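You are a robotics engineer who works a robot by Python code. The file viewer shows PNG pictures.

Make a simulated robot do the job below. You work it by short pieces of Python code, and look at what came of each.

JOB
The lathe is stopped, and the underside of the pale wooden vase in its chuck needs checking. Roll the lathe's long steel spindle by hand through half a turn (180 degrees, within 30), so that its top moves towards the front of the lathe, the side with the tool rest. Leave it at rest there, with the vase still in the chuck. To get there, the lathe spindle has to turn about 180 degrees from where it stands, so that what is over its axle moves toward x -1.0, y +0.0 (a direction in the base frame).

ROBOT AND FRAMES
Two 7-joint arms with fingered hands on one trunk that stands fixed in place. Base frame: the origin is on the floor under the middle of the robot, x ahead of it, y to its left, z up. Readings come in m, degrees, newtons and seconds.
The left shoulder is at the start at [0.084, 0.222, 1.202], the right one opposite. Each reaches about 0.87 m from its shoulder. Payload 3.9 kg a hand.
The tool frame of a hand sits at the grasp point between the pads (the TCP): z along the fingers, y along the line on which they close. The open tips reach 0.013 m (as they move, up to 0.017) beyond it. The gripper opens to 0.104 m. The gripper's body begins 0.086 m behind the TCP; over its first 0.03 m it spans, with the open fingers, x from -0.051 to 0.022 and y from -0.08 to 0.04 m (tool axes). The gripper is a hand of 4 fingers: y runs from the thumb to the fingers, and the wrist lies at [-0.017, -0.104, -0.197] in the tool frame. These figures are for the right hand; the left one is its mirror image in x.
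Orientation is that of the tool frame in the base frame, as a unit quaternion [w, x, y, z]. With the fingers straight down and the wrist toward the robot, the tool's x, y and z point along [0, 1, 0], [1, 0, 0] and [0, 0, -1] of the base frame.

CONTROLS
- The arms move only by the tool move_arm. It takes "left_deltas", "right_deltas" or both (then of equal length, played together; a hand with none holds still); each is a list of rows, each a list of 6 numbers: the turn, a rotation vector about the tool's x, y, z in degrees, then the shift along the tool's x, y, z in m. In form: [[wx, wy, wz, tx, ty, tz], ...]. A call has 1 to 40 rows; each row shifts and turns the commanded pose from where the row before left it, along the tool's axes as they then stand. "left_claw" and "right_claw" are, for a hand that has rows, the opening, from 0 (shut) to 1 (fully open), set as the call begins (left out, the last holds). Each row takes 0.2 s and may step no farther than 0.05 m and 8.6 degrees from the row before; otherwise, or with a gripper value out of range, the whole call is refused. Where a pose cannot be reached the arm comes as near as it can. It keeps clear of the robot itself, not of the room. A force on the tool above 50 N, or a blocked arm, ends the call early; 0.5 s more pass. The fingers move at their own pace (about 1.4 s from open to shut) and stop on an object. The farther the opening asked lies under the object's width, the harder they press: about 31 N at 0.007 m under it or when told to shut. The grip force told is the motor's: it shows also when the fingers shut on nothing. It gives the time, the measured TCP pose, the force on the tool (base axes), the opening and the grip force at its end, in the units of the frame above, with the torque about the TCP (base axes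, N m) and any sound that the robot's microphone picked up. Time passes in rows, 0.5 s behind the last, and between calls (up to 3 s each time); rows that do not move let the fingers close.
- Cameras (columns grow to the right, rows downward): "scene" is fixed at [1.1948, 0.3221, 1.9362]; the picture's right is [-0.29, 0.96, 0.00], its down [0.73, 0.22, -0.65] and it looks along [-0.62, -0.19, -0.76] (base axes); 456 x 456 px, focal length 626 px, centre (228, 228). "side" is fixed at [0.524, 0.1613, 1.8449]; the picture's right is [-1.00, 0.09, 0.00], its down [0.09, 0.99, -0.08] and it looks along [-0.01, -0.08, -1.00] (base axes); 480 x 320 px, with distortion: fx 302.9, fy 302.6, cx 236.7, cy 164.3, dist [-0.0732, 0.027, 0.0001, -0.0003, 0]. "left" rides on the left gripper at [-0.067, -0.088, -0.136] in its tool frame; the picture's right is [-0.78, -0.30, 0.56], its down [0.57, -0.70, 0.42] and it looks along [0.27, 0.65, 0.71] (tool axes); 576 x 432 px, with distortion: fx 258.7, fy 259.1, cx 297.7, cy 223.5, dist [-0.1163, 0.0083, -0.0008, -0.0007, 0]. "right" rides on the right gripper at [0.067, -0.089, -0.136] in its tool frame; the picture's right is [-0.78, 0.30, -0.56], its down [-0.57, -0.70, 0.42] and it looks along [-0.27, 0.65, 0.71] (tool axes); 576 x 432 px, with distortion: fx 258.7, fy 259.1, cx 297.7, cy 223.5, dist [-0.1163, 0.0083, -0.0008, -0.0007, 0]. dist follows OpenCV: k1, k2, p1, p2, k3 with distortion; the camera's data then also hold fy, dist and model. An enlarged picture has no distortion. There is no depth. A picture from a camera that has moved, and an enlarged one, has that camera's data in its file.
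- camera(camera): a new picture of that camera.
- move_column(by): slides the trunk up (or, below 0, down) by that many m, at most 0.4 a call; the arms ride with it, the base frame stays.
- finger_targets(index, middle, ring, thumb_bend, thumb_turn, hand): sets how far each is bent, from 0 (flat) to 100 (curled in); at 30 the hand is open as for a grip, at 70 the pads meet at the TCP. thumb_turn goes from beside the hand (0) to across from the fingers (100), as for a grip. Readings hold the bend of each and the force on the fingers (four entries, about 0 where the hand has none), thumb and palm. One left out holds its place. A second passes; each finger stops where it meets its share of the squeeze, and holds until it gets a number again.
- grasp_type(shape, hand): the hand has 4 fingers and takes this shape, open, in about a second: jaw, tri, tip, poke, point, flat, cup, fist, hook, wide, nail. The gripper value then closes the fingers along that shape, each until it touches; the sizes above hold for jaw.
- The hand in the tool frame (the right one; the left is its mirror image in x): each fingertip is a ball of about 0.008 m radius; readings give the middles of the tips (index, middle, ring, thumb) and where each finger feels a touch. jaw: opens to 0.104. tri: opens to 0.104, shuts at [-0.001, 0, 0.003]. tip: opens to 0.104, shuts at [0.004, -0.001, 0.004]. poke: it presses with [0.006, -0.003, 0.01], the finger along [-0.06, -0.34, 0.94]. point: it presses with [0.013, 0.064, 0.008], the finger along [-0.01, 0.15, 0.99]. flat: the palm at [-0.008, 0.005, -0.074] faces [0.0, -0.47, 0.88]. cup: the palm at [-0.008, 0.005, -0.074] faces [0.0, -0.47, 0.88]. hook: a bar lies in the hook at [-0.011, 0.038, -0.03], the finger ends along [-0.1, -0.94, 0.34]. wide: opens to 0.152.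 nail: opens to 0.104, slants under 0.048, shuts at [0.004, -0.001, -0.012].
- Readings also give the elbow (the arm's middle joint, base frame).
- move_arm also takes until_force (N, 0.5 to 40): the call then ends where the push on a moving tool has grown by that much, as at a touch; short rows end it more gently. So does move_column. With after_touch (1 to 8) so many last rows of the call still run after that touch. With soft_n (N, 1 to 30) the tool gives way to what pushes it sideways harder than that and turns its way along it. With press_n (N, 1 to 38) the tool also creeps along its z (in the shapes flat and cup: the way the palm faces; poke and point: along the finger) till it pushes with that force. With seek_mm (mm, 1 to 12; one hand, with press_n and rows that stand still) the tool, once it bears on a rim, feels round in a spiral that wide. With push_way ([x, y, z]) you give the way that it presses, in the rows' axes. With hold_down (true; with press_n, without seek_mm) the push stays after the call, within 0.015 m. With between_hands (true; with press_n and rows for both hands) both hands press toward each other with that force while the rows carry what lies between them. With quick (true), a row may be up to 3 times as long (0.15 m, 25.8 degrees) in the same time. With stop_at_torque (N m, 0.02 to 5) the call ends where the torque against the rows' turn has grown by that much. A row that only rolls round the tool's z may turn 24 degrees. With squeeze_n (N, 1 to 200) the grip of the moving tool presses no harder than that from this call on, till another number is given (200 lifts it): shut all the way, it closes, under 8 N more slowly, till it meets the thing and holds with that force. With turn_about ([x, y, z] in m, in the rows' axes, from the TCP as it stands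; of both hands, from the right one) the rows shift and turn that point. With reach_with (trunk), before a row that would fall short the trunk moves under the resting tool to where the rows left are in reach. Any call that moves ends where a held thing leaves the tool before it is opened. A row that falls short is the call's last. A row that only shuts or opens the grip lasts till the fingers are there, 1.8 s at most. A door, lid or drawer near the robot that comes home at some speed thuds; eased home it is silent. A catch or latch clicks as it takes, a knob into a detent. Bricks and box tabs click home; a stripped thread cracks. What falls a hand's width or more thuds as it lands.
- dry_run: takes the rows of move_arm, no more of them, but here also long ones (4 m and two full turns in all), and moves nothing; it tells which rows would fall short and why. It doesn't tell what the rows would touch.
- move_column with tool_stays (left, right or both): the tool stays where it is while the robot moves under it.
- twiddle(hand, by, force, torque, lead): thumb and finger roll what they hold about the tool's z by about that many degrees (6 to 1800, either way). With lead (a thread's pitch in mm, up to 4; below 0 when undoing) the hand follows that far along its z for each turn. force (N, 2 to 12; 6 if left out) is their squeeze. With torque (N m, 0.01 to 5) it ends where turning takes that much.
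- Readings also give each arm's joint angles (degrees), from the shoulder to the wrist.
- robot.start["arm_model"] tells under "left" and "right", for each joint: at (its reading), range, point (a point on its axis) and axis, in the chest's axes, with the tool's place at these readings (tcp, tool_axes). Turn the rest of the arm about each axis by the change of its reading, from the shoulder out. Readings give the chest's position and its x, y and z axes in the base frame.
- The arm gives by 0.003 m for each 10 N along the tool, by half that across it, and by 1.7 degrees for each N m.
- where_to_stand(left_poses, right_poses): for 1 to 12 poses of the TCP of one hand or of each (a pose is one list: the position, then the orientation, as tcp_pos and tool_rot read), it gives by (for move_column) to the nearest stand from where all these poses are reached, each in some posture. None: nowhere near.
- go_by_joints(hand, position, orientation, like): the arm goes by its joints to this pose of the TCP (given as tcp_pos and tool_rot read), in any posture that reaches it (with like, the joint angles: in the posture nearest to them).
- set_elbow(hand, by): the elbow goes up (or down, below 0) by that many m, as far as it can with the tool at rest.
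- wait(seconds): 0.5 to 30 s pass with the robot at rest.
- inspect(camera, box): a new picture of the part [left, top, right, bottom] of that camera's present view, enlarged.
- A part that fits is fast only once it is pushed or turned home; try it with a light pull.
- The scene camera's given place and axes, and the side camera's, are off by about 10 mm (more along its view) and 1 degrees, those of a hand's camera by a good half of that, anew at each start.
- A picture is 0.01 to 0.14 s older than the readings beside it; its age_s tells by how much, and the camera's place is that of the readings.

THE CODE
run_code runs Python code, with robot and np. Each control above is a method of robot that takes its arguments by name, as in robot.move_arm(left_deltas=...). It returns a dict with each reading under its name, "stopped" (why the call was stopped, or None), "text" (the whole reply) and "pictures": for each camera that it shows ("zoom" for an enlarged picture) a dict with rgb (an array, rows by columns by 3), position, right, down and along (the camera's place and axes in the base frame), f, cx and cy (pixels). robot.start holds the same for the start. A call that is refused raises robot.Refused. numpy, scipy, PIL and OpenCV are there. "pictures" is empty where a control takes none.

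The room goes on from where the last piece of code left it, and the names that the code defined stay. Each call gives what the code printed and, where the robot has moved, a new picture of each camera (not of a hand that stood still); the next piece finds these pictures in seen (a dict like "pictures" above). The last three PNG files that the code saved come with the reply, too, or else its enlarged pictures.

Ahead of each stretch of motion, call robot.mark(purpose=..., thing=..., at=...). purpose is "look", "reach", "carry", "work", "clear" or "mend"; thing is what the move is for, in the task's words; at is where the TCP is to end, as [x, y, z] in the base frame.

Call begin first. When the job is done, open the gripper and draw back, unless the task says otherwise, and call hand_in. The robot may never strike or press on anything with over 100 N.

Request:
begin()

```text
The code runs in /workdir/runs/start0.
time_s: 0.0
left_tcp_pos: [0.5137, 0.3481, 1.2408]
left_tool_rot: [0.0, 0.706, 0.708, 0.004]
left_force: [0.6, -0.3, 0.9]
left_moment: [-0.02, -0.03, 0.0]
left_gripper_width: 0.1037
left_gripper_force: 0.1
left_shape: jaw
left_bend: [30.0, 30.0, 30.0, 30.0, 98.0]
left_finger forces: [0.0, 0.0, 0.0, 0.0, 0.0, 0.0]
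left_fingertips: [[-0.012, 0.059, 0.003], [0.0109, 0.0603, 0.0044], [0.0352, 0.0599, -0.0004], [0.0001, -0.0605, 0.0004]]
left_joint angles: [47.1, 63.7, 2.7, 120.6, 67.3, -115.1, 38.5]
left_elbow: [0.2511, 0.4558, 1.1581]
right_tcp_pos: [0.5766, -0.1241, 1.1894]
right_tool_rot: [0.01, 0.708, 0.706, -0.003]
right_force: [0.3, -0.1, -0.3]
right_moment: [-0.01, 0.02, -0.01]
right_gripper_width: 0.1035
right_gripper_force: 0.1
right_shape: jaw
right_bend: [30.0, 30.0, 30.0, 30.0, 98.0]
right_finger forces: [0.2, 0.1, 0.0, 0.0, 0.1, 0.0]
right_fingertips: [[0.0121, 0.0591, 0.0032], [-0.0116, 0.0597, 0.0037], [-0.0348, 0.0587, 0.0004], [0.0002, -0.0606, 0.0013]]
right_joint angles: [59.1, 52.8, -26.1, 118.3, 56.0, -105.4, 55.7]
right_elbow: [0.3072, -0.3985, 1.1575]
trunk travel left (down, up): [-0.65, 0.29]
chest position: [0.0003, 0.0358, 1.2011]
chest axes: [[1.0, -0.0002, 0.0], [0.0002, 0.9996, -0.0295], [0.0, 0.0295, 0.9996]]
at 0 s; pictures: scene, right, left, side
```

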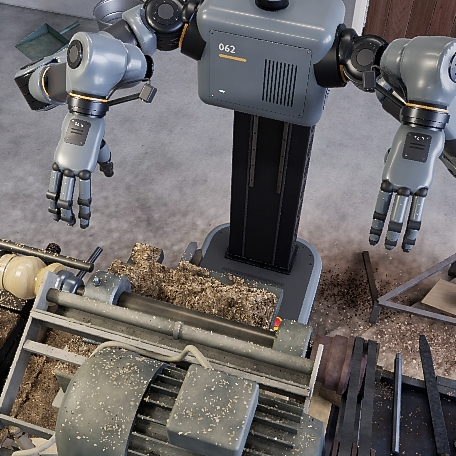

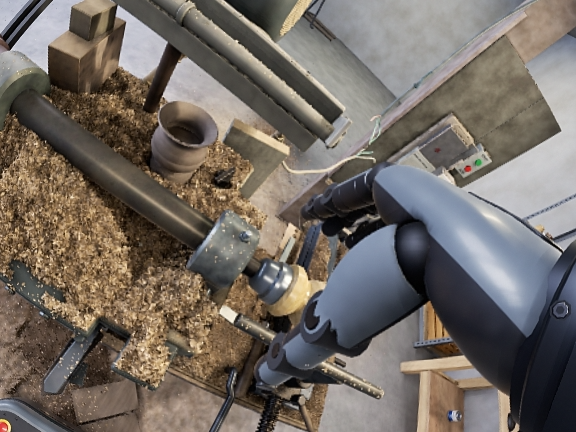

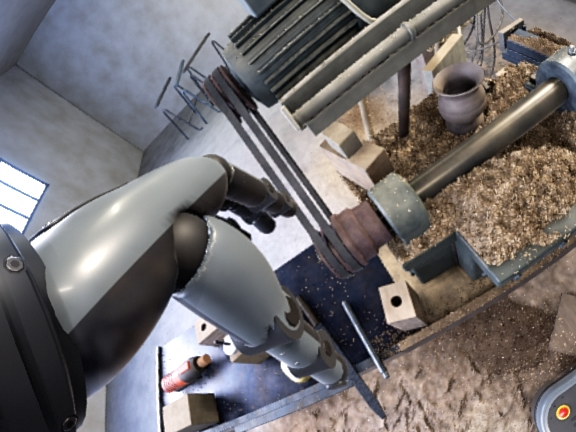

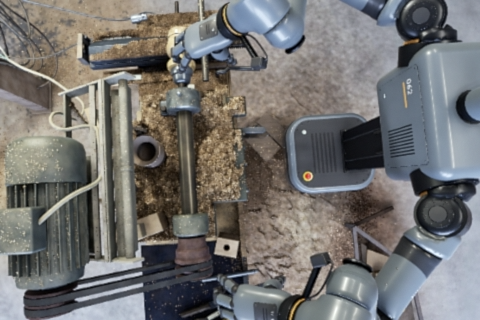

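```python
from PIL import Image
import json
st=robot.start
print(st.keys())
for k,p in st['pictures'].items():
    print(k,{a:(b if a!='rgb' else b.shape) for a,b in p.items()})
print(st['arm_model'])
z1=robot.inspect(camera='side',box=[120,20,280,280])
z2=robot.inspect(camera='scene',box=[0,200,340,400])
z3=robot.inspect(camera='right',box=[0,30,360,380])
print(z1['text'])
```

```text
dict_keys(['stopped', 'text', 'time_s', 'left_tcp_pos', 'left_tool_rot', 'left_force', 'left_moment', 'left_gripper_width', 'left_gripper_force', 'left_shape', 'left_bend', 'left_finger forces', 'left_fingertips', 'left_joint angles', 'left_elbow', 'right_tcp_pos', 'right_tool_rot', 'right_force', 'right_moment', 'right_gripper_width', 'right_gripper_force', 'right_shape', 'right_bend', 'right_finger forces', 'right_fingertips', 'right_joint angles', 'right_elbow', 'trunk travel left (down, up)', 'chest position', 'chest axes', 'pictures', 'arm_model'])
scene {'position': array([1.1948, 0.3221, 1.9362]), 'right': array([-0.2941,  0.9558,  0.    ]), 'down': array([ 0.7282,  0.224 , -0.6478]), 'along': array([-0.6191, -0.1905, -0.7618]), 'f': 626.4, 'cx': 228.0, 'cy': 228.0, 'age_s': 0.097, 'rgb': (456, 456, 3)}
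right {'position': array([ 0.4863, -0.052 ,  1.3242]), 'right': array([ 0.2875, -0.7666,  0.5742]), 'down': array([-0.6961, -0.579 , -0.4246]), 'along': array([ 0.6579, -0.2777, -0.7   ]), 'f': 258.7, 'cx': 297.7, 'cy': 223.5, 'fy': 259.1, 'dist': array([-0.1163,  0.0083, -0.0008, -0.0007,  0.    ]), 'model': 'radial', 'age_s': 0.038, 'rgb': (432, 576, 3)}
left {'position': array([0.4255, 0.28  , 1.3785]), 'right': array([-0.2887, -0.7736, -0.5642]), 'down': array([-0.7009,  0.5722, -0.426 ]), 'along': array([ 0.6523,  0.2724, -0.7073]), 'f': 258.7, 'cx': 297.7, 'cy': 223.5, 'fy': 259.1, 'dist': array([-0.1163,  0.0083, -0.0008, -0.0007,  0.    ]), 'model': 'radial', 'age_s': 0.039, 'rgb': (432, 576, 3)}
side {'position': array([0.524 , 0.1613, 1.8449]), 'right': array([-0.996 ,  0.0888,  0.    ]), 'down': array([ 0.0885,  0.9928, -0.0811]), 'along': array([-0.0072, -0.0808, -0.9967]), 'f': 302.9, 'cx': 236.7, 'cy': 164.3, 'fy': 302.6, 'dist': array([-0.0732,  0.027 ,  0.0001, -0.0003,  0.    ]), 'model': 'radial', 'age_s': 0.089, 'rgb': (320, 480, 3)}
{'left': {'at': [47.06, 63.67, 2.74, 120.61, 67.27, -115.15, 38.46], 'range': [[-66.0, 170.0], [-23.0, 147.0], [-147.0, 147.0], [2.0, 144.0], [-164.0, 164.0], [-115.0, 115.0], [-172.0, 172.0]], 'point': [[0.07, 0.1183, 0.0003], [0.085, 0.1856, 0.0085], [0.1287, 0.2583, -0.0096], [0.2503, 0.4216, -0.0304], [0.3066, 0.3733, 0.0549], [0.408, 0.2787, 0.2506], [0.4414, 0.2817, 0.207]], 'axis': [[0.0, -0.9462, -0.3236], [0.6812, -0.2369, 0.6927], [-0.5041, -0.8379, 0.2092], [0.5629, -0.5025, -0.6563], [-0.3071, 0.61, -0.7305], [-0.4903, -0.7593, -0.4279], [-0.6079, -0.054, 0.7922]], 'slides': [False, False, False, False, False, False, False], 'tcp': [0.514, 0.275, 0.0542], 'tool_axes': [[-0.0046, 0.9979, 0.0645], [1.0, 0.0041, 0.0079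], [0.0076, 0.0645, -0.9979]]}, 'right': {'at': [59.11, 52.82, -26.12, 118.31, 56.01, -105.38, 55.69], 'range': [[-66.0, 170.0], [-23.0, 147.0], [-147.0, 147.0], [2.0, 144.0], [-164.0, 164.0], [-115.0, 115.0], [-172.0, 172.0]], 'point': [[0.07, -0.1887, -0.0088], [0.0876, -0.2555, -0.0012], [0.1481, -0.3138, -0.0226], [0.3096, -0.4347, -0.057], [0.3668, -0.3607, 0.0066], [0.4693, -0.2176, 0.1694], [0.5029, -0.2158, 0.126]], 'axis': [[0.0, -0.9636, 0.2672], [-0.5133, -0.2293, -0.827], [0.6976, -0.6728, -0.2464], [-0.2228, -0.5305, 0.8179], [0.2688, 0.773, 0.5747], [0.6524, -0.585, 0.4818], [0.612, 0.0316, -0.7902]], 'slides': [False, False, False, False, False, False, False], 'tcp': [0.5763, -0.1929, -0.0249], 'tool_axes': [[0.0015, 0.9992, 0.0411], [0.9999, -0.002, 0.0128], [0.0128, 0.0411, -0.9991]]}}
1.20 times; it has an f, cx and cy of its own
at 0 s; pictures: 002_zoom.png, 003_zoom.png, 004_zoom.png
```

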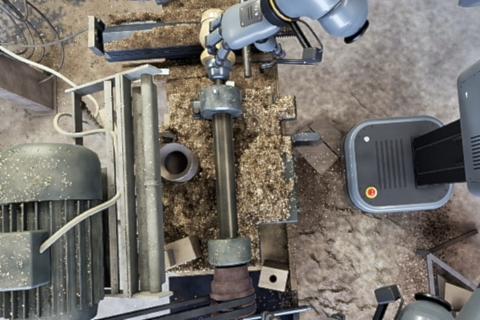

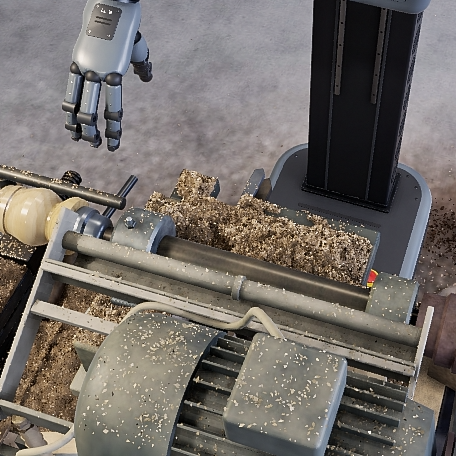

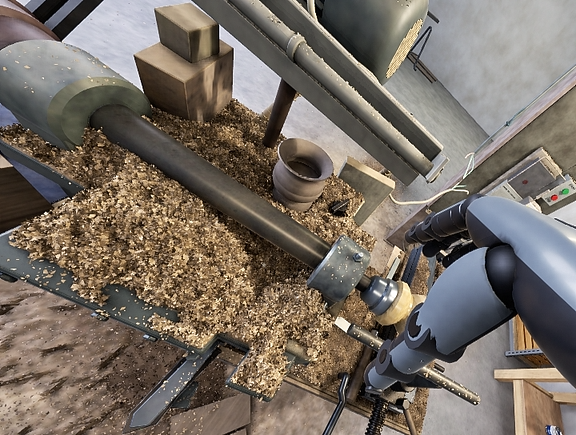

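```python
def save(p,name,s=1):
    im=Image.fromarray(p['rgb'].astype(np.uint8))
    if s!=1: im=im.resize((int(im.width*s),int(im.height*s)),Image.LANCZOS)
    im.save(name)
def cam(p): return {a:(b if a!='rgb' else b.shape) for a,b in p.items()}
Z={}
Z['side']=robot.inspect(camera='side',box=[120,80,250,240])['pictures']['zoom']
Z['right']=robot.inspect(camera='right',box=[170,190,350,350])['pictures']['zoom']
Z['scene']=robot.inspect(camera='scene',box=[0,220,140,340])['pictures']['zoom']
for k in Z:
    print(k,cam(Z[k])); save(Z[k],f'z_{k}.png',2)
```

```text
side {'position': array([0.524 , 0.1613, 1.8449]), 'right': array([-0.996 ,  0.0888,  0.    ]), 'down': array([ 0.0885,  0.9928, -0.0811]), 'along': array([-0.0072, -0.0808, -0.9967]), 'f': 596.0, 'cx': 343.3, 'cy': 168.6, 'age_s': 0.089, 'rgb': (320, 480, 3)}
right {'position': array([ 0.4863, -0.052 ,  1.3242]), 'right': array([ 0.2875, -0.7666,  0.5742]), 'down': array([-0.6961, -0.579 , -0.4246]), 'along': array([ 0.6579, -0.2777, -0.7   ]), 'f': 665.8, 'cx': 392.9, 'cy': 88.6, 'age_s': 0.038, 'rgb': (435, 576, 3)}
scene {'position': array([1.1948, 0.3221, 1.9362]), 'right': array([-0.2941,  0.9558,  0.    ]), 'down': array([ 0.7282,  0.224 , -0.6478]), 'along': array([-0.6191, -0.1905, -0.7618]), 'f': 2040.4, 'cx': 742.6, 'cy': 58.6, 'age_s': 0.097, 'rgb': (456, 456, 3)}
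at 0 s; pictures: z_side.png, z_right.png, z_scene.png
```

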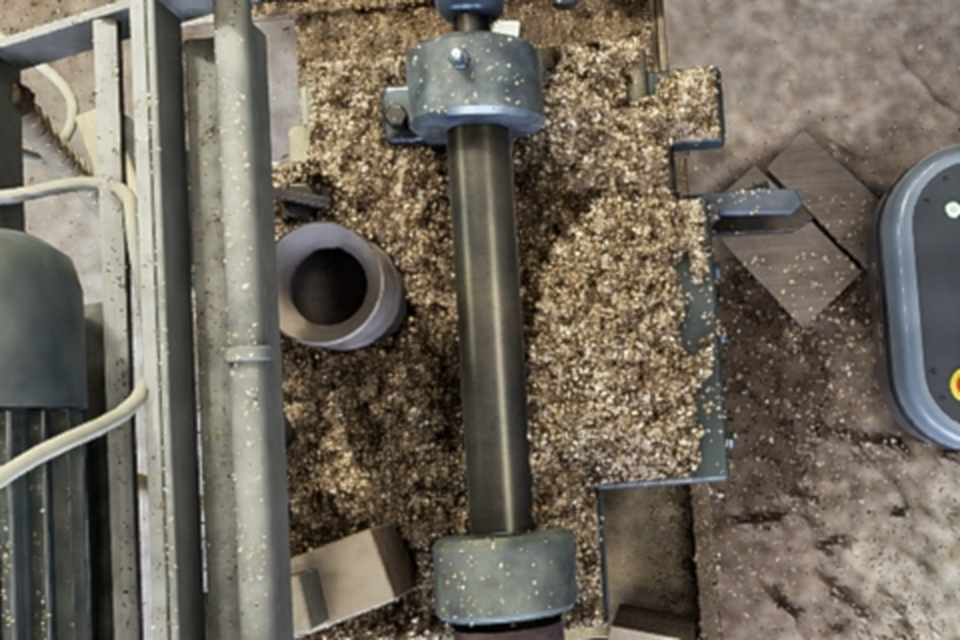

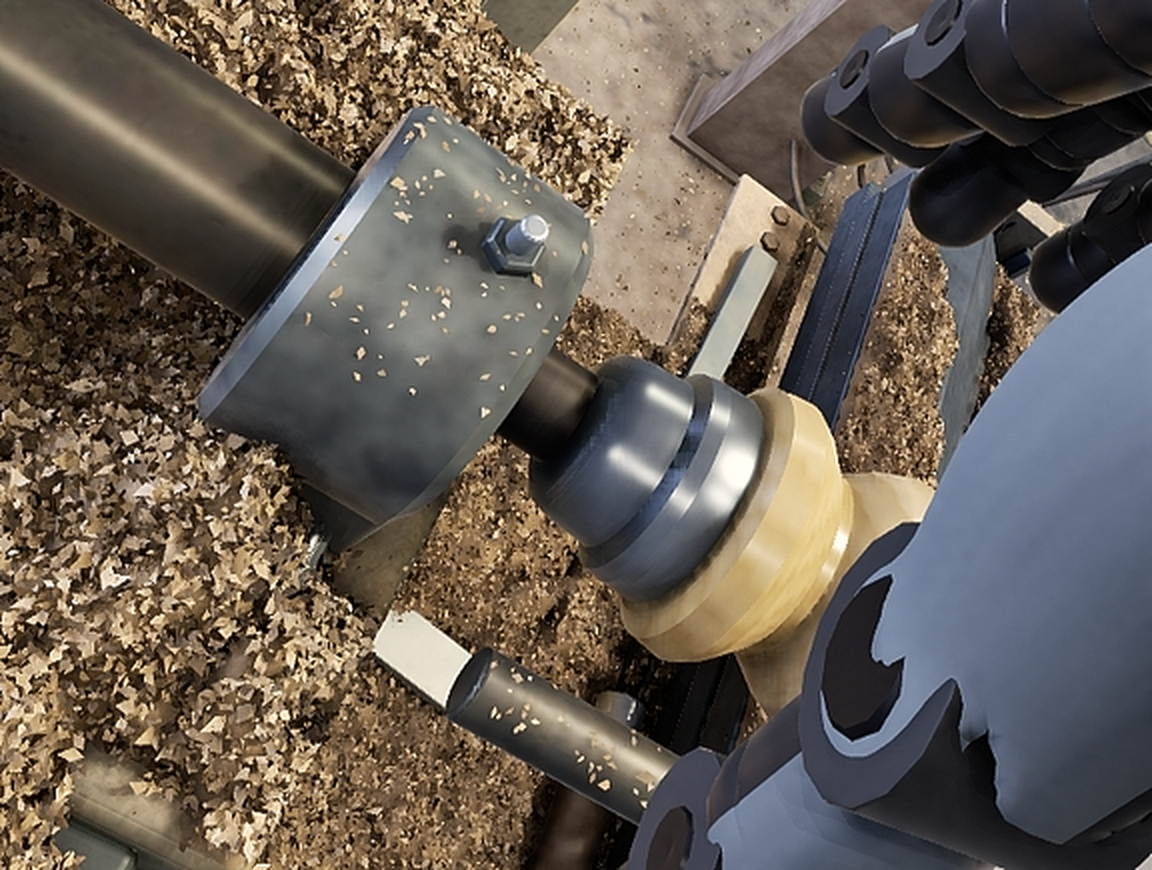

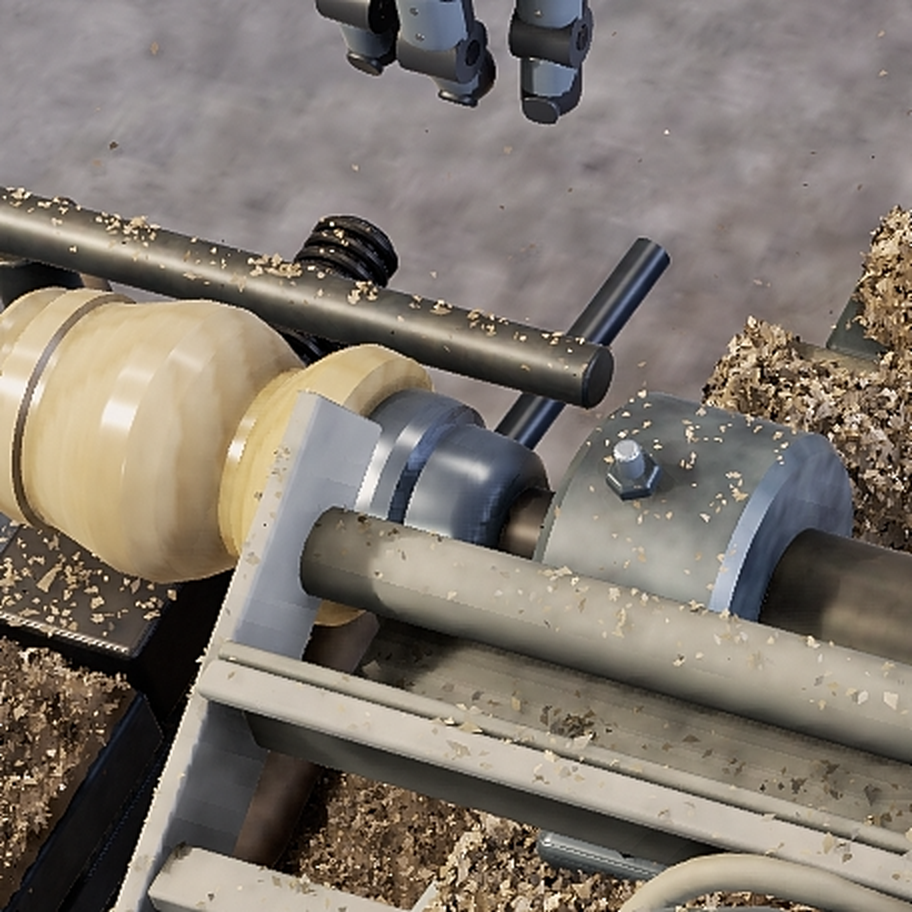

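```python
Z['left']=robot.inspect(camera='left',box=[320,30,576,290])['pictures']['zoom']
Z['right2']=robot.inspect(camera='right',box=[0,50,270,310])['pictures']['zoom']
Z['scene2']=robot.inspect(camera='scene',box=[80,230,330,400])['pictures']['zoom']
for k in ['left','right2','scene2']:
    print(k,cam(Z[k])); save(Z[k],f'z_{k}.png',2)
```

```text
left {'position': array([0.4255, 0.28  , 1.3785]), 'right': array([-0.2887, -0.7736, -0.5642]), 'down': array([-0.7009,  0.5722, -0.426 ]), 'along': array([ 0.6523,  0.2724, -0.7073]), 'f': 309.8, 'cx': 30.8, 'cy': 336.1, 'age_s': 0.039, 'rgb': (435, 576, 3)}
right2 {'position': array([ 0.4863, -0.052 ,  1.3242]), 'right': array([ 0.2875, -0.7666,  0.5742]), 'down': array([-0.6961, -0.579 , -0.4246]), 'along': array([ 0.6579, -0.2777, -0.7   ]), 'f': 308.0, 'cx': 563.3, 'cy': 300.5, 'age_s': 0.038, 'rgb': (435, 576, 3)}
scene2 {'position': array([1.1948, 0.3221, 1.9362]), 'right': array([-0.2941,  0.9558,  0.    ]), 'down': array([ 0.7282,  0.224 , -0.6478]), 'along': array([-0.6191, -0.1905, -0.7618]), 'f': 1142.6, 'cx': 270.0, 'cy': 69.3, 'age_s': 0.097, 'rgb': (456, 456, 3)}
at 0 s; pictures: z_left.png, z_right2.png, z_scene2.png
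```

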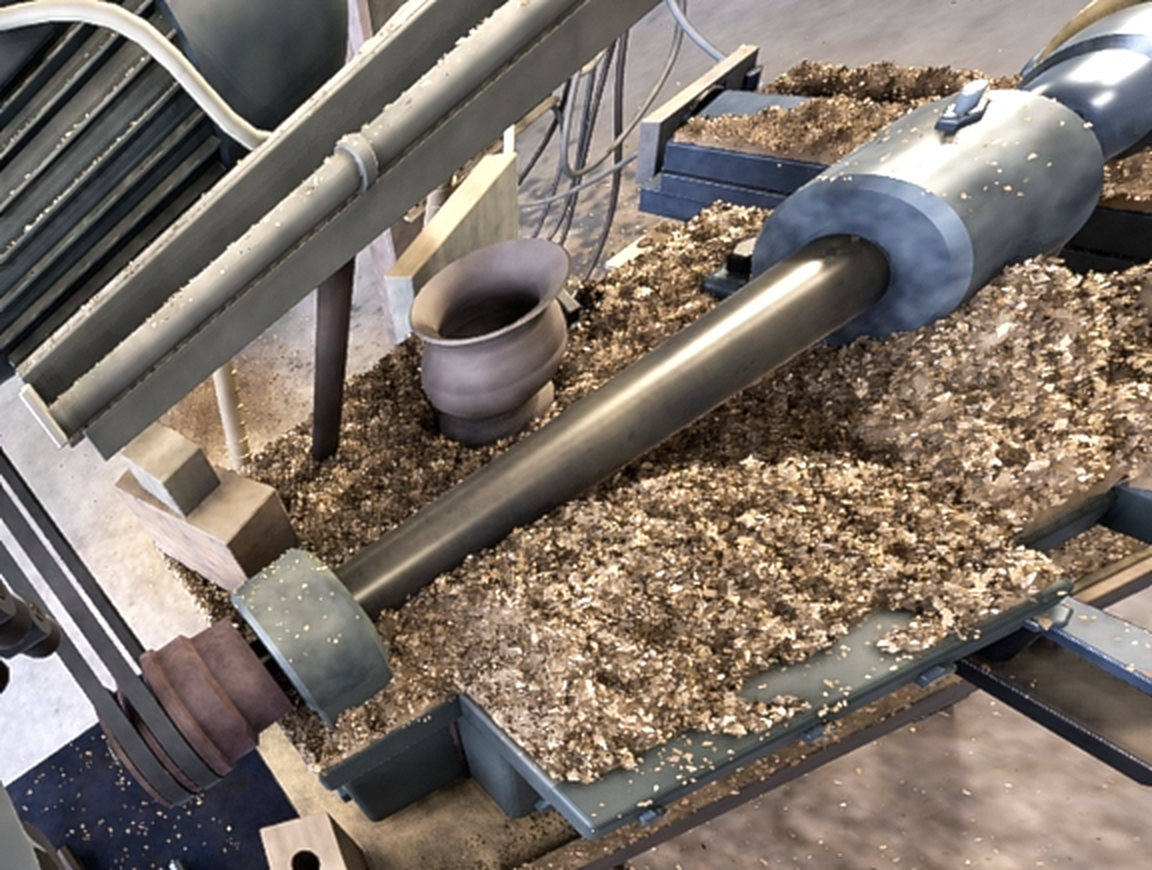

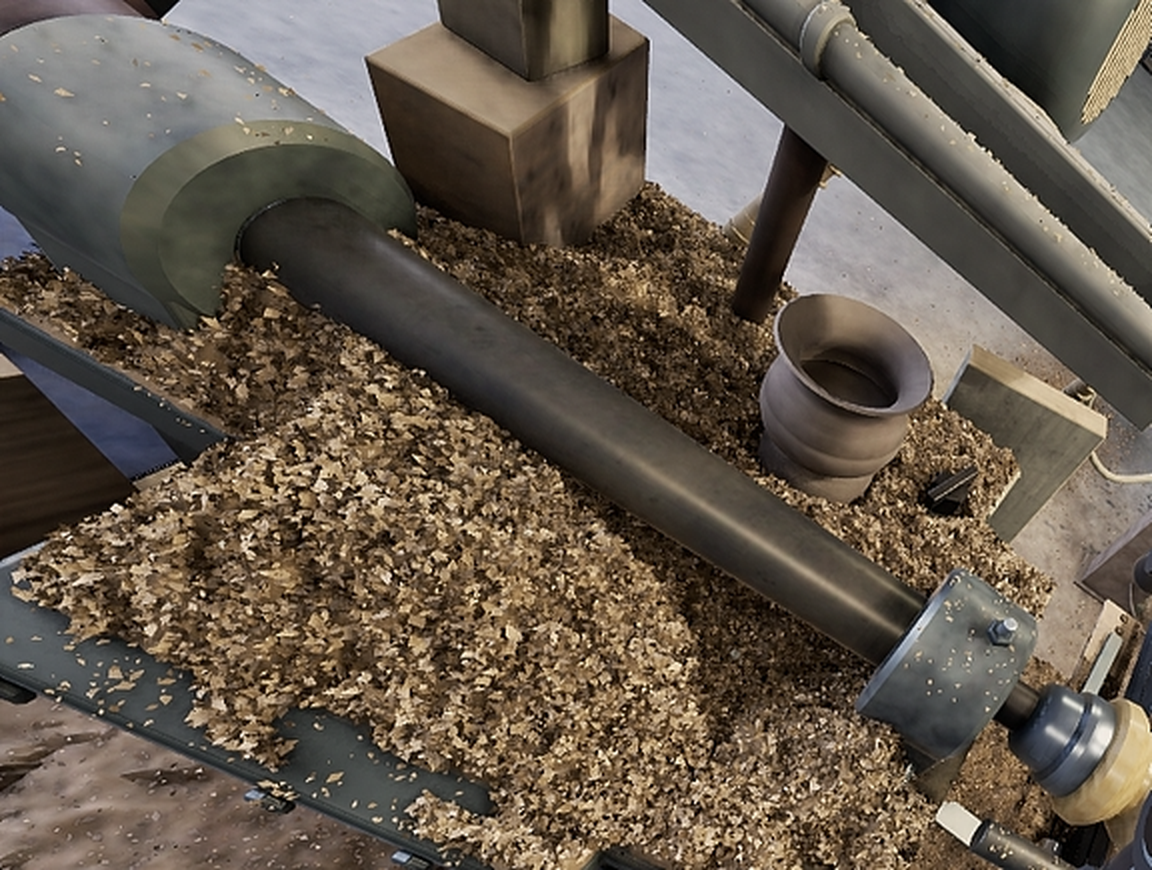

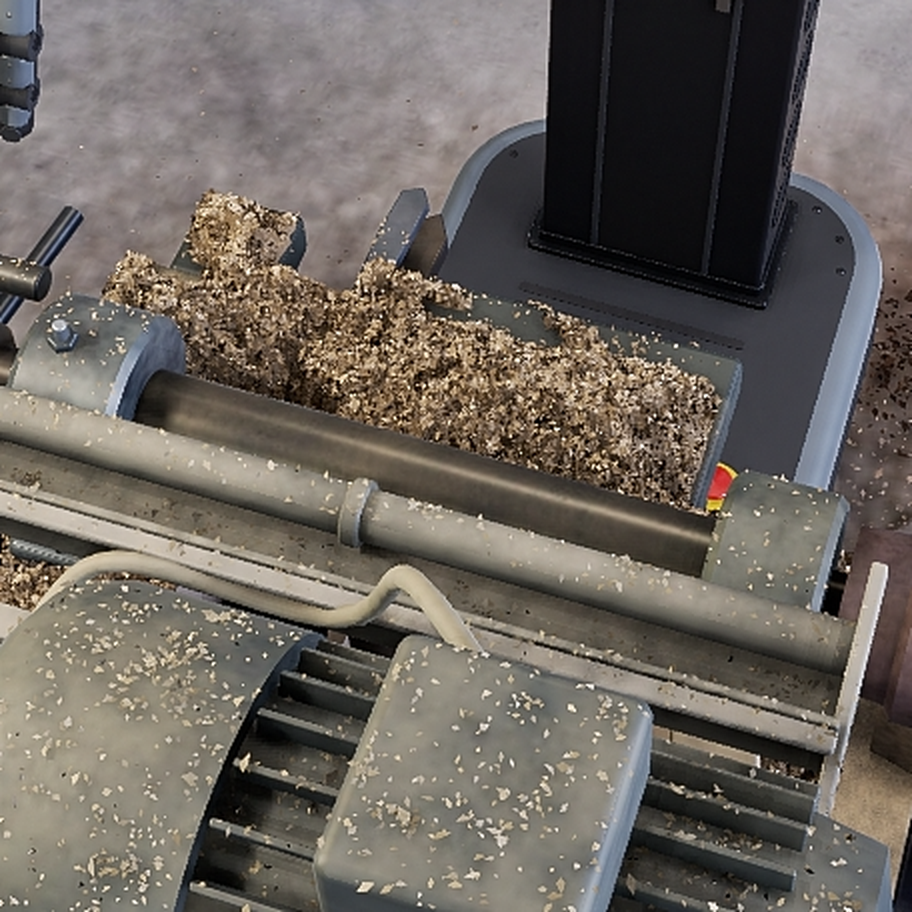

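```python
from scipy.optimize import least_squares
def ray(p,u,v,s=2):
    u=u/s; v=v/s
    d=p['along']+p['right']*(u-p['cx'])/p['f']+p['down']*(v-p['cy'])/p['f']
    return np.array(p['position']),d/np.linalg.norm(d)
def tri(rs):
    A=np.zeros((3,3));b=np.zeros(3)
    for o,d in rs:
        M=np.eye(3)-np.outer(d,d);A+=M;b+=M@o
    x=np.linalg.solve(A,b)
    return x,[round(float(np.linalg.norm(np.cross(x-o,d))),4) for o,d in rs]
def proj(p,X,s=2):
    d=np.array(X)-p['position'];z=d@p['along']
    return np.array([p['cx']+p['f']*(d@p['right'])/z,p['cy']+p['f']*(d@p['down'])/z])*s
print('nipple',tri([ray(Z['side'],457,56),ray(Z['right'],534,226),ray(Z['scene'],627,449),ray(Z['left'],975,88)]))
print('ring',tri([ray(Z['side'],248,353),ray(Z['right2'],826,35),ray(Z['scene2'],357,511),ray(Z['left'],357,160)]))
print('pot rim',tri([ray(Z['side'],326,280),ray(Z['right2'],853,355),ray(Z['left'],490,292)]))
edges={'side':[(448,135),(469,530),(510,135),(531,525)],
'right2':[(400,243),(925,598),(330,316),(876,666)],
'left':[(337,570),(805,247),(378,614),(870,309)],
'scene2':[(165,371),(712,512)],
'right':[(140,0),(352,171),(0,168),(245,320)]}
def res(q,keys):
    x0,z0,ax,az,r=q
    P=np.array([x0,0,z0]);a=np.array([ax,1,az]);a/=np.linalg.norm(a)
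    out=[]
    for k in keys:
        for u,v in edges[k]:
            o,d=ray(Z[k],u,v);n=np.cross(a,d);n/=np.linalg.norm(n)
            out.append(abs((o-P)@n)-r)
    return np.array(out)
for keys in (list(edges),['right2','right','left','side'],['right2','right','left']):
    s=least_squares(res,[0.68,1.0,0,0,0.025],args=(keys,))
    print(keys,s.x.round(4),s.fun.round(4))
```

```text
nipple (array([ 0.6594691 , -0.09299827,  1.07177698]), [0.0101, 0.0066, 0.0173, 0.0049])
ring (array([0.77084221, 0.10398173, 1.17654957]), [0.0112, 0.0024, 0.0161, 0.0062])
pot rim (array([0.75472945, 0.04454272, 1.06377962]), [0.0061, 0.001, 0.0054])
['side', 'right2', 'left', 'scene2', 'right'] [ 0.6587  1.0148  0.013  -0.0023  0.021 ] [-0.0056 -0.0034  0.0068  0.0037 -0.0015  0.0012  0.0003  0.0004  0.0004
  0.0029 -0.0053 -0.0008 -0.007  -0.0023  0.0062  0.0014  0.0017  0.0008]
['right2', 'right', 'left', 'side'] [ 0.6499  1.0322  0.0295 -0.0329  0.0207] [-0.0026 -0.0006  0.0005  0.0003  0.0042 -0.0004  0.0015  0.0006 -0.0014
 -0.0001 -0.0039  0.0008  0.0008  0.0001 -0.      0.0002]
['right2', 'right', 'left'] [ 0.6365  1.0551  0.0645 -0.0946  0.0192] [-0.0014 -0.0004  0.0007 -0.0008  0.0042 -0.0003  0.0007 -0.0005 -0.0008
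 -0.0014 -0.0024  0.0023]
at 0 s; pictures: none, as the robot has not moved
```

```python
Z['sideB']=robot.inspect(camera='side',box=[130,170,250,270])['pictures']['zoom']
Z['leftB']=robot.inspect(camera='left',box=[310,110,480,340])['pictures']['zoom']
Z['sideC']=robot.inspect(camera='side',box=[130,10,250,120])['pictures']['zoom']
for k in ['sideB','leftB','sideC']:
    print(k,cam(Z[k])); save(Z[k],f'z_{k}.png',2)
```

```text
sideB {'position': array([0.524 , 0.1613, 1.8449]), 'right': array([-0.996 ,  0.0888,  0.    ]), 'down': array([ 0.0885,  0.9928, -0.0811]), 'along': array([-0.0072, -0.0808, -0.9967]), 'f': 951.4, 'cx': 389.1, 'cy': -18.1, 'age_s': 0.089, 'rgb': (320, 480, 3)}
leftB {'position': array([0.4255, 0.28  , 1.3785]), 'right': array([-0.2887, -0.7736, -0.5642]), 'down': array([-0.7009,  0.5722, -0.426 ]), 'along': array([ 0.6523,  0.2724, -0.7073]), 'f': 444.4, 'cx': 104.2, 'cy': 213.8, 'age_s': 0.039, 'rgb': (435, 576, 3)}
sideC {'position': array([0.524 , 0.1613, 1.8449]), 'right': array([-0.996 ,  0.0888,  0.    ]), 'down': array([ 0.0885,  0.9928, -0.0811]), 'along': array([-0.0072, -0.0808, -0.9967]), 'f': 850.1, 'cx': 374.5, 'cy': 444.6, 'age_s': 0.089, 'rgb': (320, 480, 3)}
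at 0 s; pictures: z_sideB.png, z_leftB.png, z_sideC.png
```

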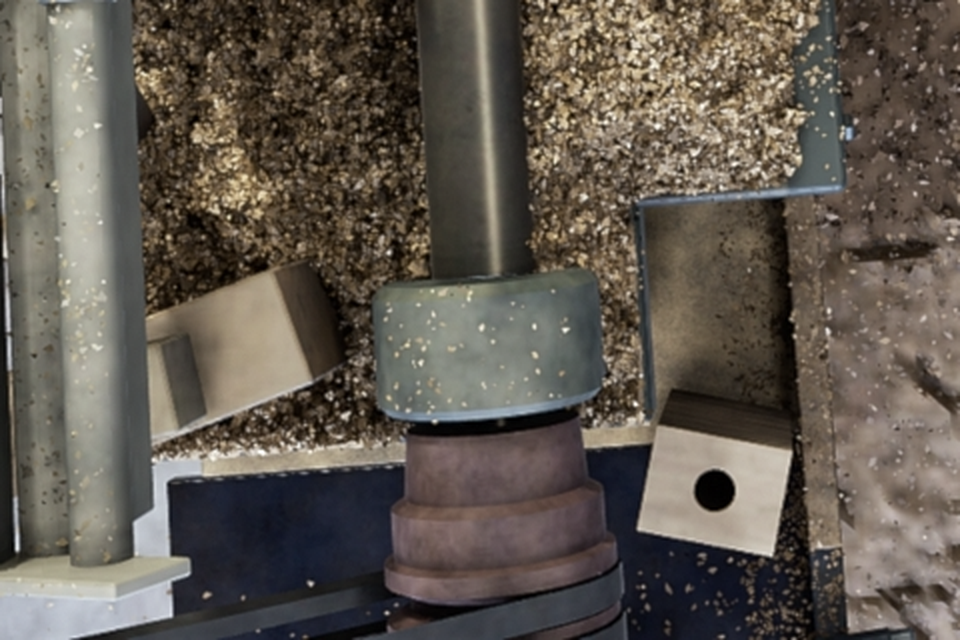

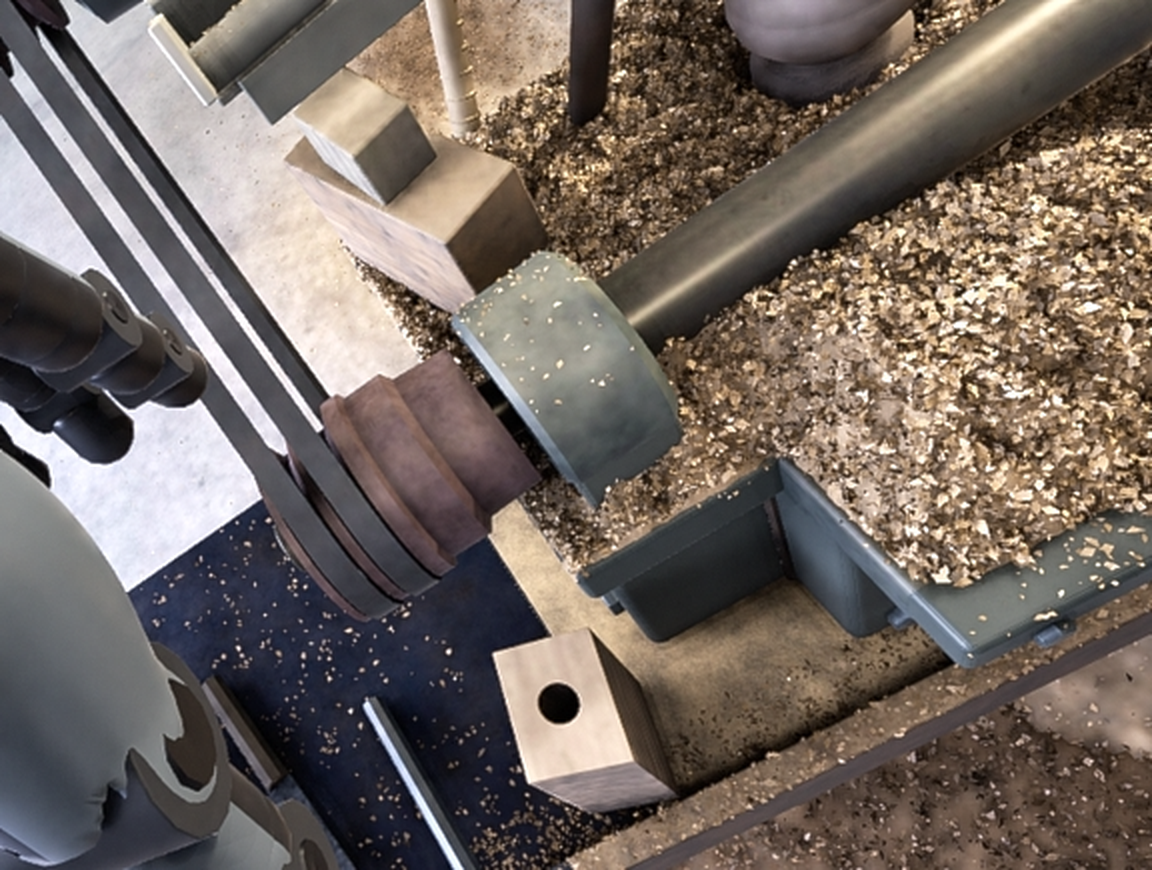

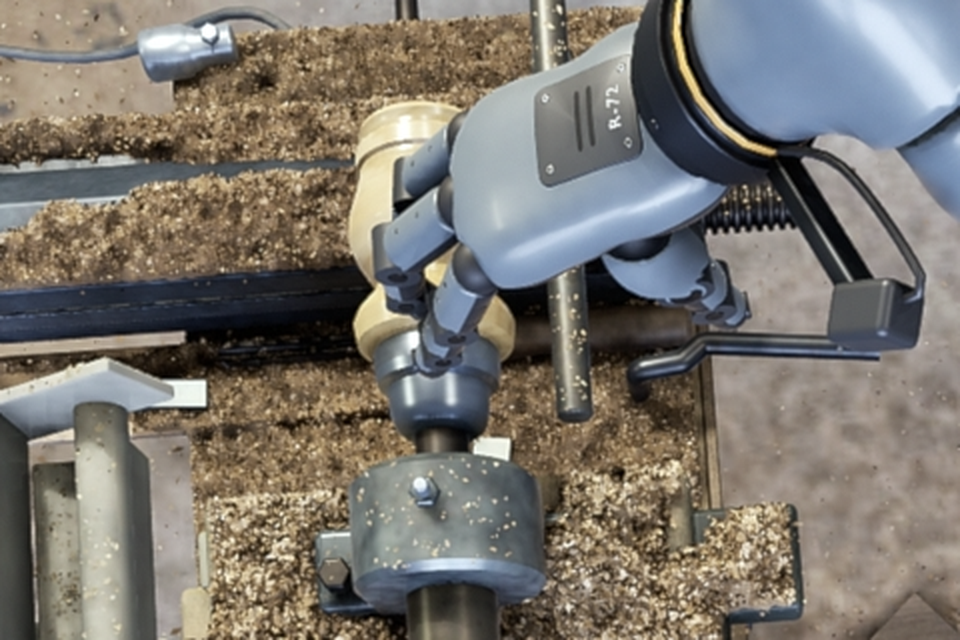

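```python
from scipy.spatial.transform import Rotation as Rot
base=lambda k: [b for b in ('side','left','right','scene') if k.startswith(b)][0]
pts={
'nipple':[('sideC',421,486),('right',534,226),('scene',627,449),('left',975,88)],
'ring':[('side',248,353),('right2',826,35),('scene2',357,511),('left',357,160)],
'pot':[('side',326,280),('right2',853,355),('left',490,292)],
'traycorner':[('sideB',843,188),('leftB',968,660),('scene2',742,362)],
'trayinner':[('sideB',637,203),('leftB',779,459),('right2',230,440)],
'hole':[('sideB',715,490),('leftB',559,703)],
'hb1':[('sideB',637,529),('leftB',493,652)],
'hb2':[('sideB',773,556),('leftB',528,783)],
'blk1':[('sideB',274,269),('leftB',514,165),('right2',511,136)],
'blk2':[('sideB',313,378),('leftB',446,244),('right2',365,57)],
'restend':[('sideC',575,413),('right',470,685),('scene',598,375)],
'plate':[('sideC',107,357),('scene',303,391)],
}
del pts['plate']
cams=['side','left','right','scene']
def adj(p,c):
    R=Rot.from_rotvec(c[3:]).as_matrix()
    q=dict(p);q['position']=p['position']+c[:3]
    for a in ('right','down','along'): q[a]=R@p[a]
    return q
names=list(pts)
X0=np.array([tri([ray(Z[k],u,v) for k,u,v in pts[n]])[0] for n in names])
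edges['sideB']=[(417,5),(432,270),(522,5),(532,262)]
edges['leftB']=[(600,280),(1000,3),(665,345),(1148,50)]
def unpack(x):
    C={c:x[6*i:6*i+6] for i,c in enumerate(cams)}
    return C,x[24:29],x[29:].reshape(-1,3)
def F(x):
    C,q,X=unpack(x);out=[]
    for c in cams:
        sp,sr=(0.008,np.radians(0.7)) if c in('side','scene') else (0.004,np.radians(0.4))
        out+=list(C[c][:3]/sp)+list(C[c][3:]/sr)
    for n,Xi in zip(names,X):
        for k,u,v in pts[n]:
            o,d=ray(adj(Z[k],C[base(k)]),u,v)
            out+=list(np.cross(Xi-o,d)/(0.003 if n in('ring','pot','restend') else 0.0012))
    x0,z0,ax,az,r=q
    P=np.array([x0,0,z0]);a=np.array([ax,1,az]);a/=np.linalg.norm(a)
    for k in edges:
        for u,v in edges[k]:
            o,d=ray(adj(Z[k],C[base(k)]),u,v);n=np.cross(a,d);n/=np.linalg.norm(n)
            out.append((abs((o-P)@n)-r)/0.001)
    out.append(az/0.003)
    return np.array(out)
s=least_squares(F,np.r_[np.zeros(24),[0.655,1.02,0,0,0.022],X0.ravel()],loss='soft_l1')
C,q,X=unpack(s.x)
print(q.round(4))
for c in cams: print(c,C[c][:3].round(4),np.degrees(C[c][3:]).round(2))
for n,Xi in zip(names,X): print(n,Xi.round(4))
print(s.fun.round(1))
cov=np.linalg.inv(s.jac.T@s.jac);print(np.sqrt(np.diag(cov))[24:29])
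```

```text
[6.5650e-01 1.0203e+00 9.0000e-03 3.0000e-04 2.1400e-02]
side [0.0038 0.0029 0.0014] [0.04 0.09 0.68]
left [-0.0008 -0.0009  0.    ] [-0.21  0.02 -0.11]
right [ 0.0006  0.0012 -0.0008] [ 0.19 -0.08  0.01]
scene [-0.0027 -0.0043  0.0015] [-1.04  0.26 -0.03]
nipple [ 0.6581 -0.0951  1.0797]
ring [0.7679 0.1008 1.1818]
pot [0.7555 0.0465 1.0648]
traycorner [0.498  0.1991 0.9512]
trayinner [0.5935 0.1991 0.9654]
hole [0.5712 0.3433 0.8942]
hb1 [0.6107 0.3592 0.8945]
hb2 [0.5453 0.3776 0.8925]
blk1 [0.7382 0.2099 1.0577]
blk2 [0.7243 0.2554 1.0575]
restend [ 0.5903 -0.1504  1.0069]
[ 0.5  0.4  0.2  0.1  0.1  1.  -0.2 -0.2  0.  -0.5  0.1 -0.3  0.1  0.3
 -0.2  0.5 -0.2  0.  -0.3 -0.5  0.2 -1.5  0.4 -0.  -0.  -0.1  0.  -0.3
 -0.1 -0.2 -0.2  0.5 -0.1  0.6  0.   0.4 -0.   0.1 -0.   0.1  0.2  0.4
  0.3 -0.5 -0.  -0.5 -0.3 -0.5 -0.4 -0.2 -0.1  0.2  0.3  0.3  0.  -0.1
  0.1  0.2 -0.6 -0.  -0.2  0.5 -0.1 -0.   0.1 -0.  -0.7 -0.5 -0.1  0.3
  0.5  0.   0.4 -0.   0.1  0.3 -0.1  0.  -0.3  0.1 -0.1  0.1 -0.   0.
 -0.   0.  -0.   0.2 -0.  -0.  -0.2  0.  -0.   0.1  0.5  0.1  0.1 -0.5
  0.2 -0.3  0.  -0.3 -0.   0.1  0.   0.  -0.2  0.  -0.1  0.1  0.  -0.3
 -0.1  0.   0.1  0.   0.   0.2 -0.  -0.1  0.2  0.1  0.  -0.8 -1.6  0.1
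 -1.1  0.  -1.8  0.4 -4.3  0.7 -0.5  0.2  5.2  0.3  1.   0.4 -0.  -0.4
  2.2  0.1 -0.6  1.  -3.3  1.5  0.1]
[0.00377492 0.00568898 0.00591517 0.00292281 0.00037619]
at 0 s; pictures: none, as the robot has not moved
```

```python
import cv2
from scipy.ndimage import gaussian_filter
A={k:adj(Z[k],C[base(k)]) for k in Z}
def samp(p,X,img=None):
    d=X-p['position'];z=d@p['along']
    u=p['cx']+p['f']*(d@p['right'])/z-0.5;v=p['cy']+p['f']*(d@p['down'])/z-0.5
    g=p['rgb'].astype(np.float32).mean(2) if img is None else img
    return cv2.remap(g,u.astype(np.float32),v.astype(np.float32),cv2.INTER_LINEAR,borderMode=cv2.BORDER_REPLICATE)
xs=np.arange(0.48,0.76,0.001);ys=np.arange(-0.06,0.24,0.001)
XX,YY=np.meshgrid(xs,ys)
zs=np.arange(0.92,1.07,0.002);sc=[]
def nrm(a):
    a=gaussian_filter(a,1.2)-gaussian_filter(a,6);return a/np.sqrt(gaussian_filter(a*a,8)+4)
for z in zs:
    P=np.dstack([XX,YY,np.full_like(XX,z)])
    I=[nrm(samp(A[k],P)) for k in('side','left','right2','scene2')]
    sc.append(gaussian_filter(I[0]*I[1]+I[0]*I[2]+I[1]*I[2]+I[0]*I[3],9))
sc=np.array(sc);H=zs[sc.argmax(0)];Q=sc.max(0)
print('     ',xs[20:170:15].round(3))
for j in range(20,300,20): print(round(ys[j],2),H[j,20:170:15].round(3),Q[j,20:170:15].round(1))
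def Rq(q): return Rot.from_quat([q[1],q[2],q[3],q[0]])
def qR(R):
    q=R.as_quat();return [float(q[3]),float(q[0]),float(q[1]),float(q[2])]
Rdown=Rot.from_matrix(np.array([[0,1,0],[1,0,0],[0,0,-1]]).T)
npalm=np.array([0,-0.47,0.88]);npalm/=np.linalg.norm(npalm)
for pitch in (0,10,20):
    R=Rot.from_euler('y',-28.1+pitch,degrees=True)*Rdown
    print(pitch,R.apply(npalm).round(3),R.apply([0,0.88,0.47]).round(3),'palm',R.apply([0.008,0.005,-0.074]).round(3),'cam',R.apply([-0.067,-0.088,-0.136]).round(3),'wrist',R.apply([0.017,-0.104,-0.197]).round(3))
```

```text
[0.5   0.515 0.53  0.545 0.56  0.575 0.59  0.605 0.62  0.635]
-0.04 [0.972 0.992 0.982 0.988 0.988 0.988 0.99  0.986 0.982 0.968] [0.8 0.8 1.3 1.7 1.6 1.6 1.9 1.3 0.9 0.8]
-0.02 [0.976 0.966 0.97  0.972 0.974 0.974 0.976 0.978 0.97  0.97 ] [0.6 1.2 1.6 1.5 1.5 1.8 2.  1.  0.6 0.9]
0.0 [0.972 0.97  0.97  0.972 0.974 0.982 0.984 0.988 1.07  1.018] [1.2 2.1 2.1 2.  1.3 1.4 1.6 0.9 0.6 0.6]
0.02 [0.968 0.97  0.97  0.974 0.976 0.988 0.99  0.994 0.992 1.018] [1.6 1.9 1.7 2.3 1.3 1.1 1.6 2.2 1.4 0.7]
0.04 [0.964 0.964 0.97  0.978 0.988 0.996 0.998 1.    1.    1.03 ] [1.7 2.4 1.1 1.3 0.9 0.8 1.2 1.3 1.3 0.8]
0.06 [0.96  0.964 0.976 0.978 1.    1.004 1.006 1.006 1.008 1.006] [1.3 1.3 1.1 1.2 1.  2.1 1.6 1.4 2.2 1.2]
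0.08 [0.96  0.96  0.972 0.978 0.996 1.006 1.012 1.012 1.012 1.01 ] [1.3 1.2 1.7 1.5 1.3 0.9 1.2 2.3 2.1 1.4]
0.1 [0.962 0.962 0.968 0.98  1.012 1.018 1.02  1.018 1.018 1.018] [1.7 1.9 1.2 0.8 1.  1.1 1.8 1.8 2.1 2. ]
0.12 [0.962 0.962 0.972 0.992 1.012 1.018 1.02  1.018 1.02  1.022] [1.6 2.  0.5 1.  1.  1.5 1.9 1.7 1.6 1.8]
0.14 [0.96  0.962 0.976 0.99  1.008 1.018 1.018 1.02  1.022 1.022] [0.9 1.6 0.9 1.1 1.1 1.4 1.4 1.1 1.8 2. ]
0.16 [0.958 0.962 0.976 0.994 1.    1.014 1.016 1.018 1.02  1.022] [1.5 1.7 1.1 1.  0.7 1.2 1.5 1.2 1.6 2. ]
0.18 [0.956 0.962 0.98  0.974 0.938 0.938 1.012 0.996 1.022 1.02 ] [0.5 1.  0.9 0.8 0.6 0.7 0.5 0.4 1.  2.2]
0.2 [0.954 0.956 0.954 0.956 0.958 0.962 0.964 0.982 1.    1.022] [0.9 1.2 1.8 1.4 0.8 0.8 0.7 0.7 0.7 1.2]
0.22 [1.052 1.03  0.952 1.048 1.07  1.062 0.966 0.958 0.992 1.026] [0.5 0.5 0.4 0.3 0.5 0.5 1.4 0.9 0.6 0.8]
0 [-0.  0. -1.] [ 0.998  0.    -0.   ] palm [-0.03   0.008  0.068] cam [-0.142 -0.067  0.079] wrist [-0.185  0.017  0.125]
10 [-0.174  0.    -0.985] [ 0.982  0.    -0.173] palm [-0.018  0.008  0.072] cam [-0.126 -0.067  0.102] wrist [-0.16   0.017  0.155]
20 [-0.342  0.    -0.94 ] [ 0.937  0.    -0.341] palm [-0.005  0.008  0.074] cam [-0.106 -0.067  0.122] wrist [-0.131  0.017  0.18 ]
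at 0 s; pictures: none, as the robot has not moved
```

```python
robot.mark(purpose='reach',thing="the lathe's long steel spindle",at=[0.66,0.135,0.99])
r=robot.grasp_type(shape='flat',hand='left')
print(r['text'])
tips=np.array(r['left_fingertips'])
ualong=np.array([0,npalm[2],-npalm[1]])
palm=np.array([0.008,0.005,-0.074])
for t in tips: print(round(t[0],4),round((t-palm)@ualong,4),round((t-palm)@npalm,4))
Z['hs']=robot.inspect(camera='scene',box=[330,90,456,270])['pictures']['zoom']
Z['hside']=robot.inspect(camera='side',box=[160,240,340,320])['pictures']['zoom']
Z['hl']=robot.camera(camera='left')['pictures']['left']
for k in ['hs','hside','hl']: save(Z[k],f'z_{k}.png',2)
```

```text
time_s: 0.9
left_tcp_pos: [0.5132, 0.3496, 1.2397]
left_tool_rot: [0.002, 0.705, 0.71, 0.006]
left_force: [-0.3, -0.5, 0.0]
left_moment: [0.0, -0.03, 0.0]
left_gripper_width: 0.0
left_gripper_force: 0.1
left_shape: flat
left_bend: [4.0, 1.0, 2.0, 33.0, 4.0]
left_finger forces: [0.0, 0.0, 0.1, 0.0, 0.1, 0.0]
left_fingertips: [[-0.0162, 0.0906, -0.0181], [0.0111, 0.104, -0.0179], [0.0388, 0.095, -0.0214], [-0.0477, 0.0515, -0.0447]]
left_joint angles: [46.6, 64.2, 3.2, 121.0, 67.7, -114.9, 38.7]
left_elbow: [0.247, 0.4596, 1.158]
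right_tcp_pos: [0.5742, -0.1236, 1.1915]
right_tool_rot: [0.015, 0.708, 0.706, -0.002]
right_force: [1.1, -0.5, 0.0]
right_moment: [0.03, -0.01, -0.01]
right_gripper_width: 0.1035
right_gripper_force: 0.0
right_shape: jaw
right_bend: [30.0, 30.0, 30.0, 30.0, 98.0]
right_finger forces: [0.0, 0.0, 0.0, 0.0, 0.0, 0.1]
right_fingertips: [[0.0121, 0.0591, 0.0032], [-0.0116, 0.0597, 0.0037], [-0.0349, 0.0602, -0.0001], [0.0002, -0.0606, 0.0013]]
right_joint angles: [59.3, 53.2, -26.3, 118.8, 56.1, -105.6, 55.9]
right_elbow: [0.3071, -0.3996, 1.1595]
trunk travel left (down, up): [-0.65, 0.29]
chest position: [0.0001, 0.0357, 1.2011]
chest axes: [[1.0, 0.0001, 0.0002], [-0.0001, 0.9996, -0.0294], [-0.0002, 0.0294, 0.9996]]
-0.0162 0.1018 0.009
0.0111 0.1138 0.0028
0.0388 0.1042 0.004
-0.0477 0.0548 0.0039
at 1 s; pictures: scene, left, side, z_hs.png, z_hside.png, z_hl.png
```

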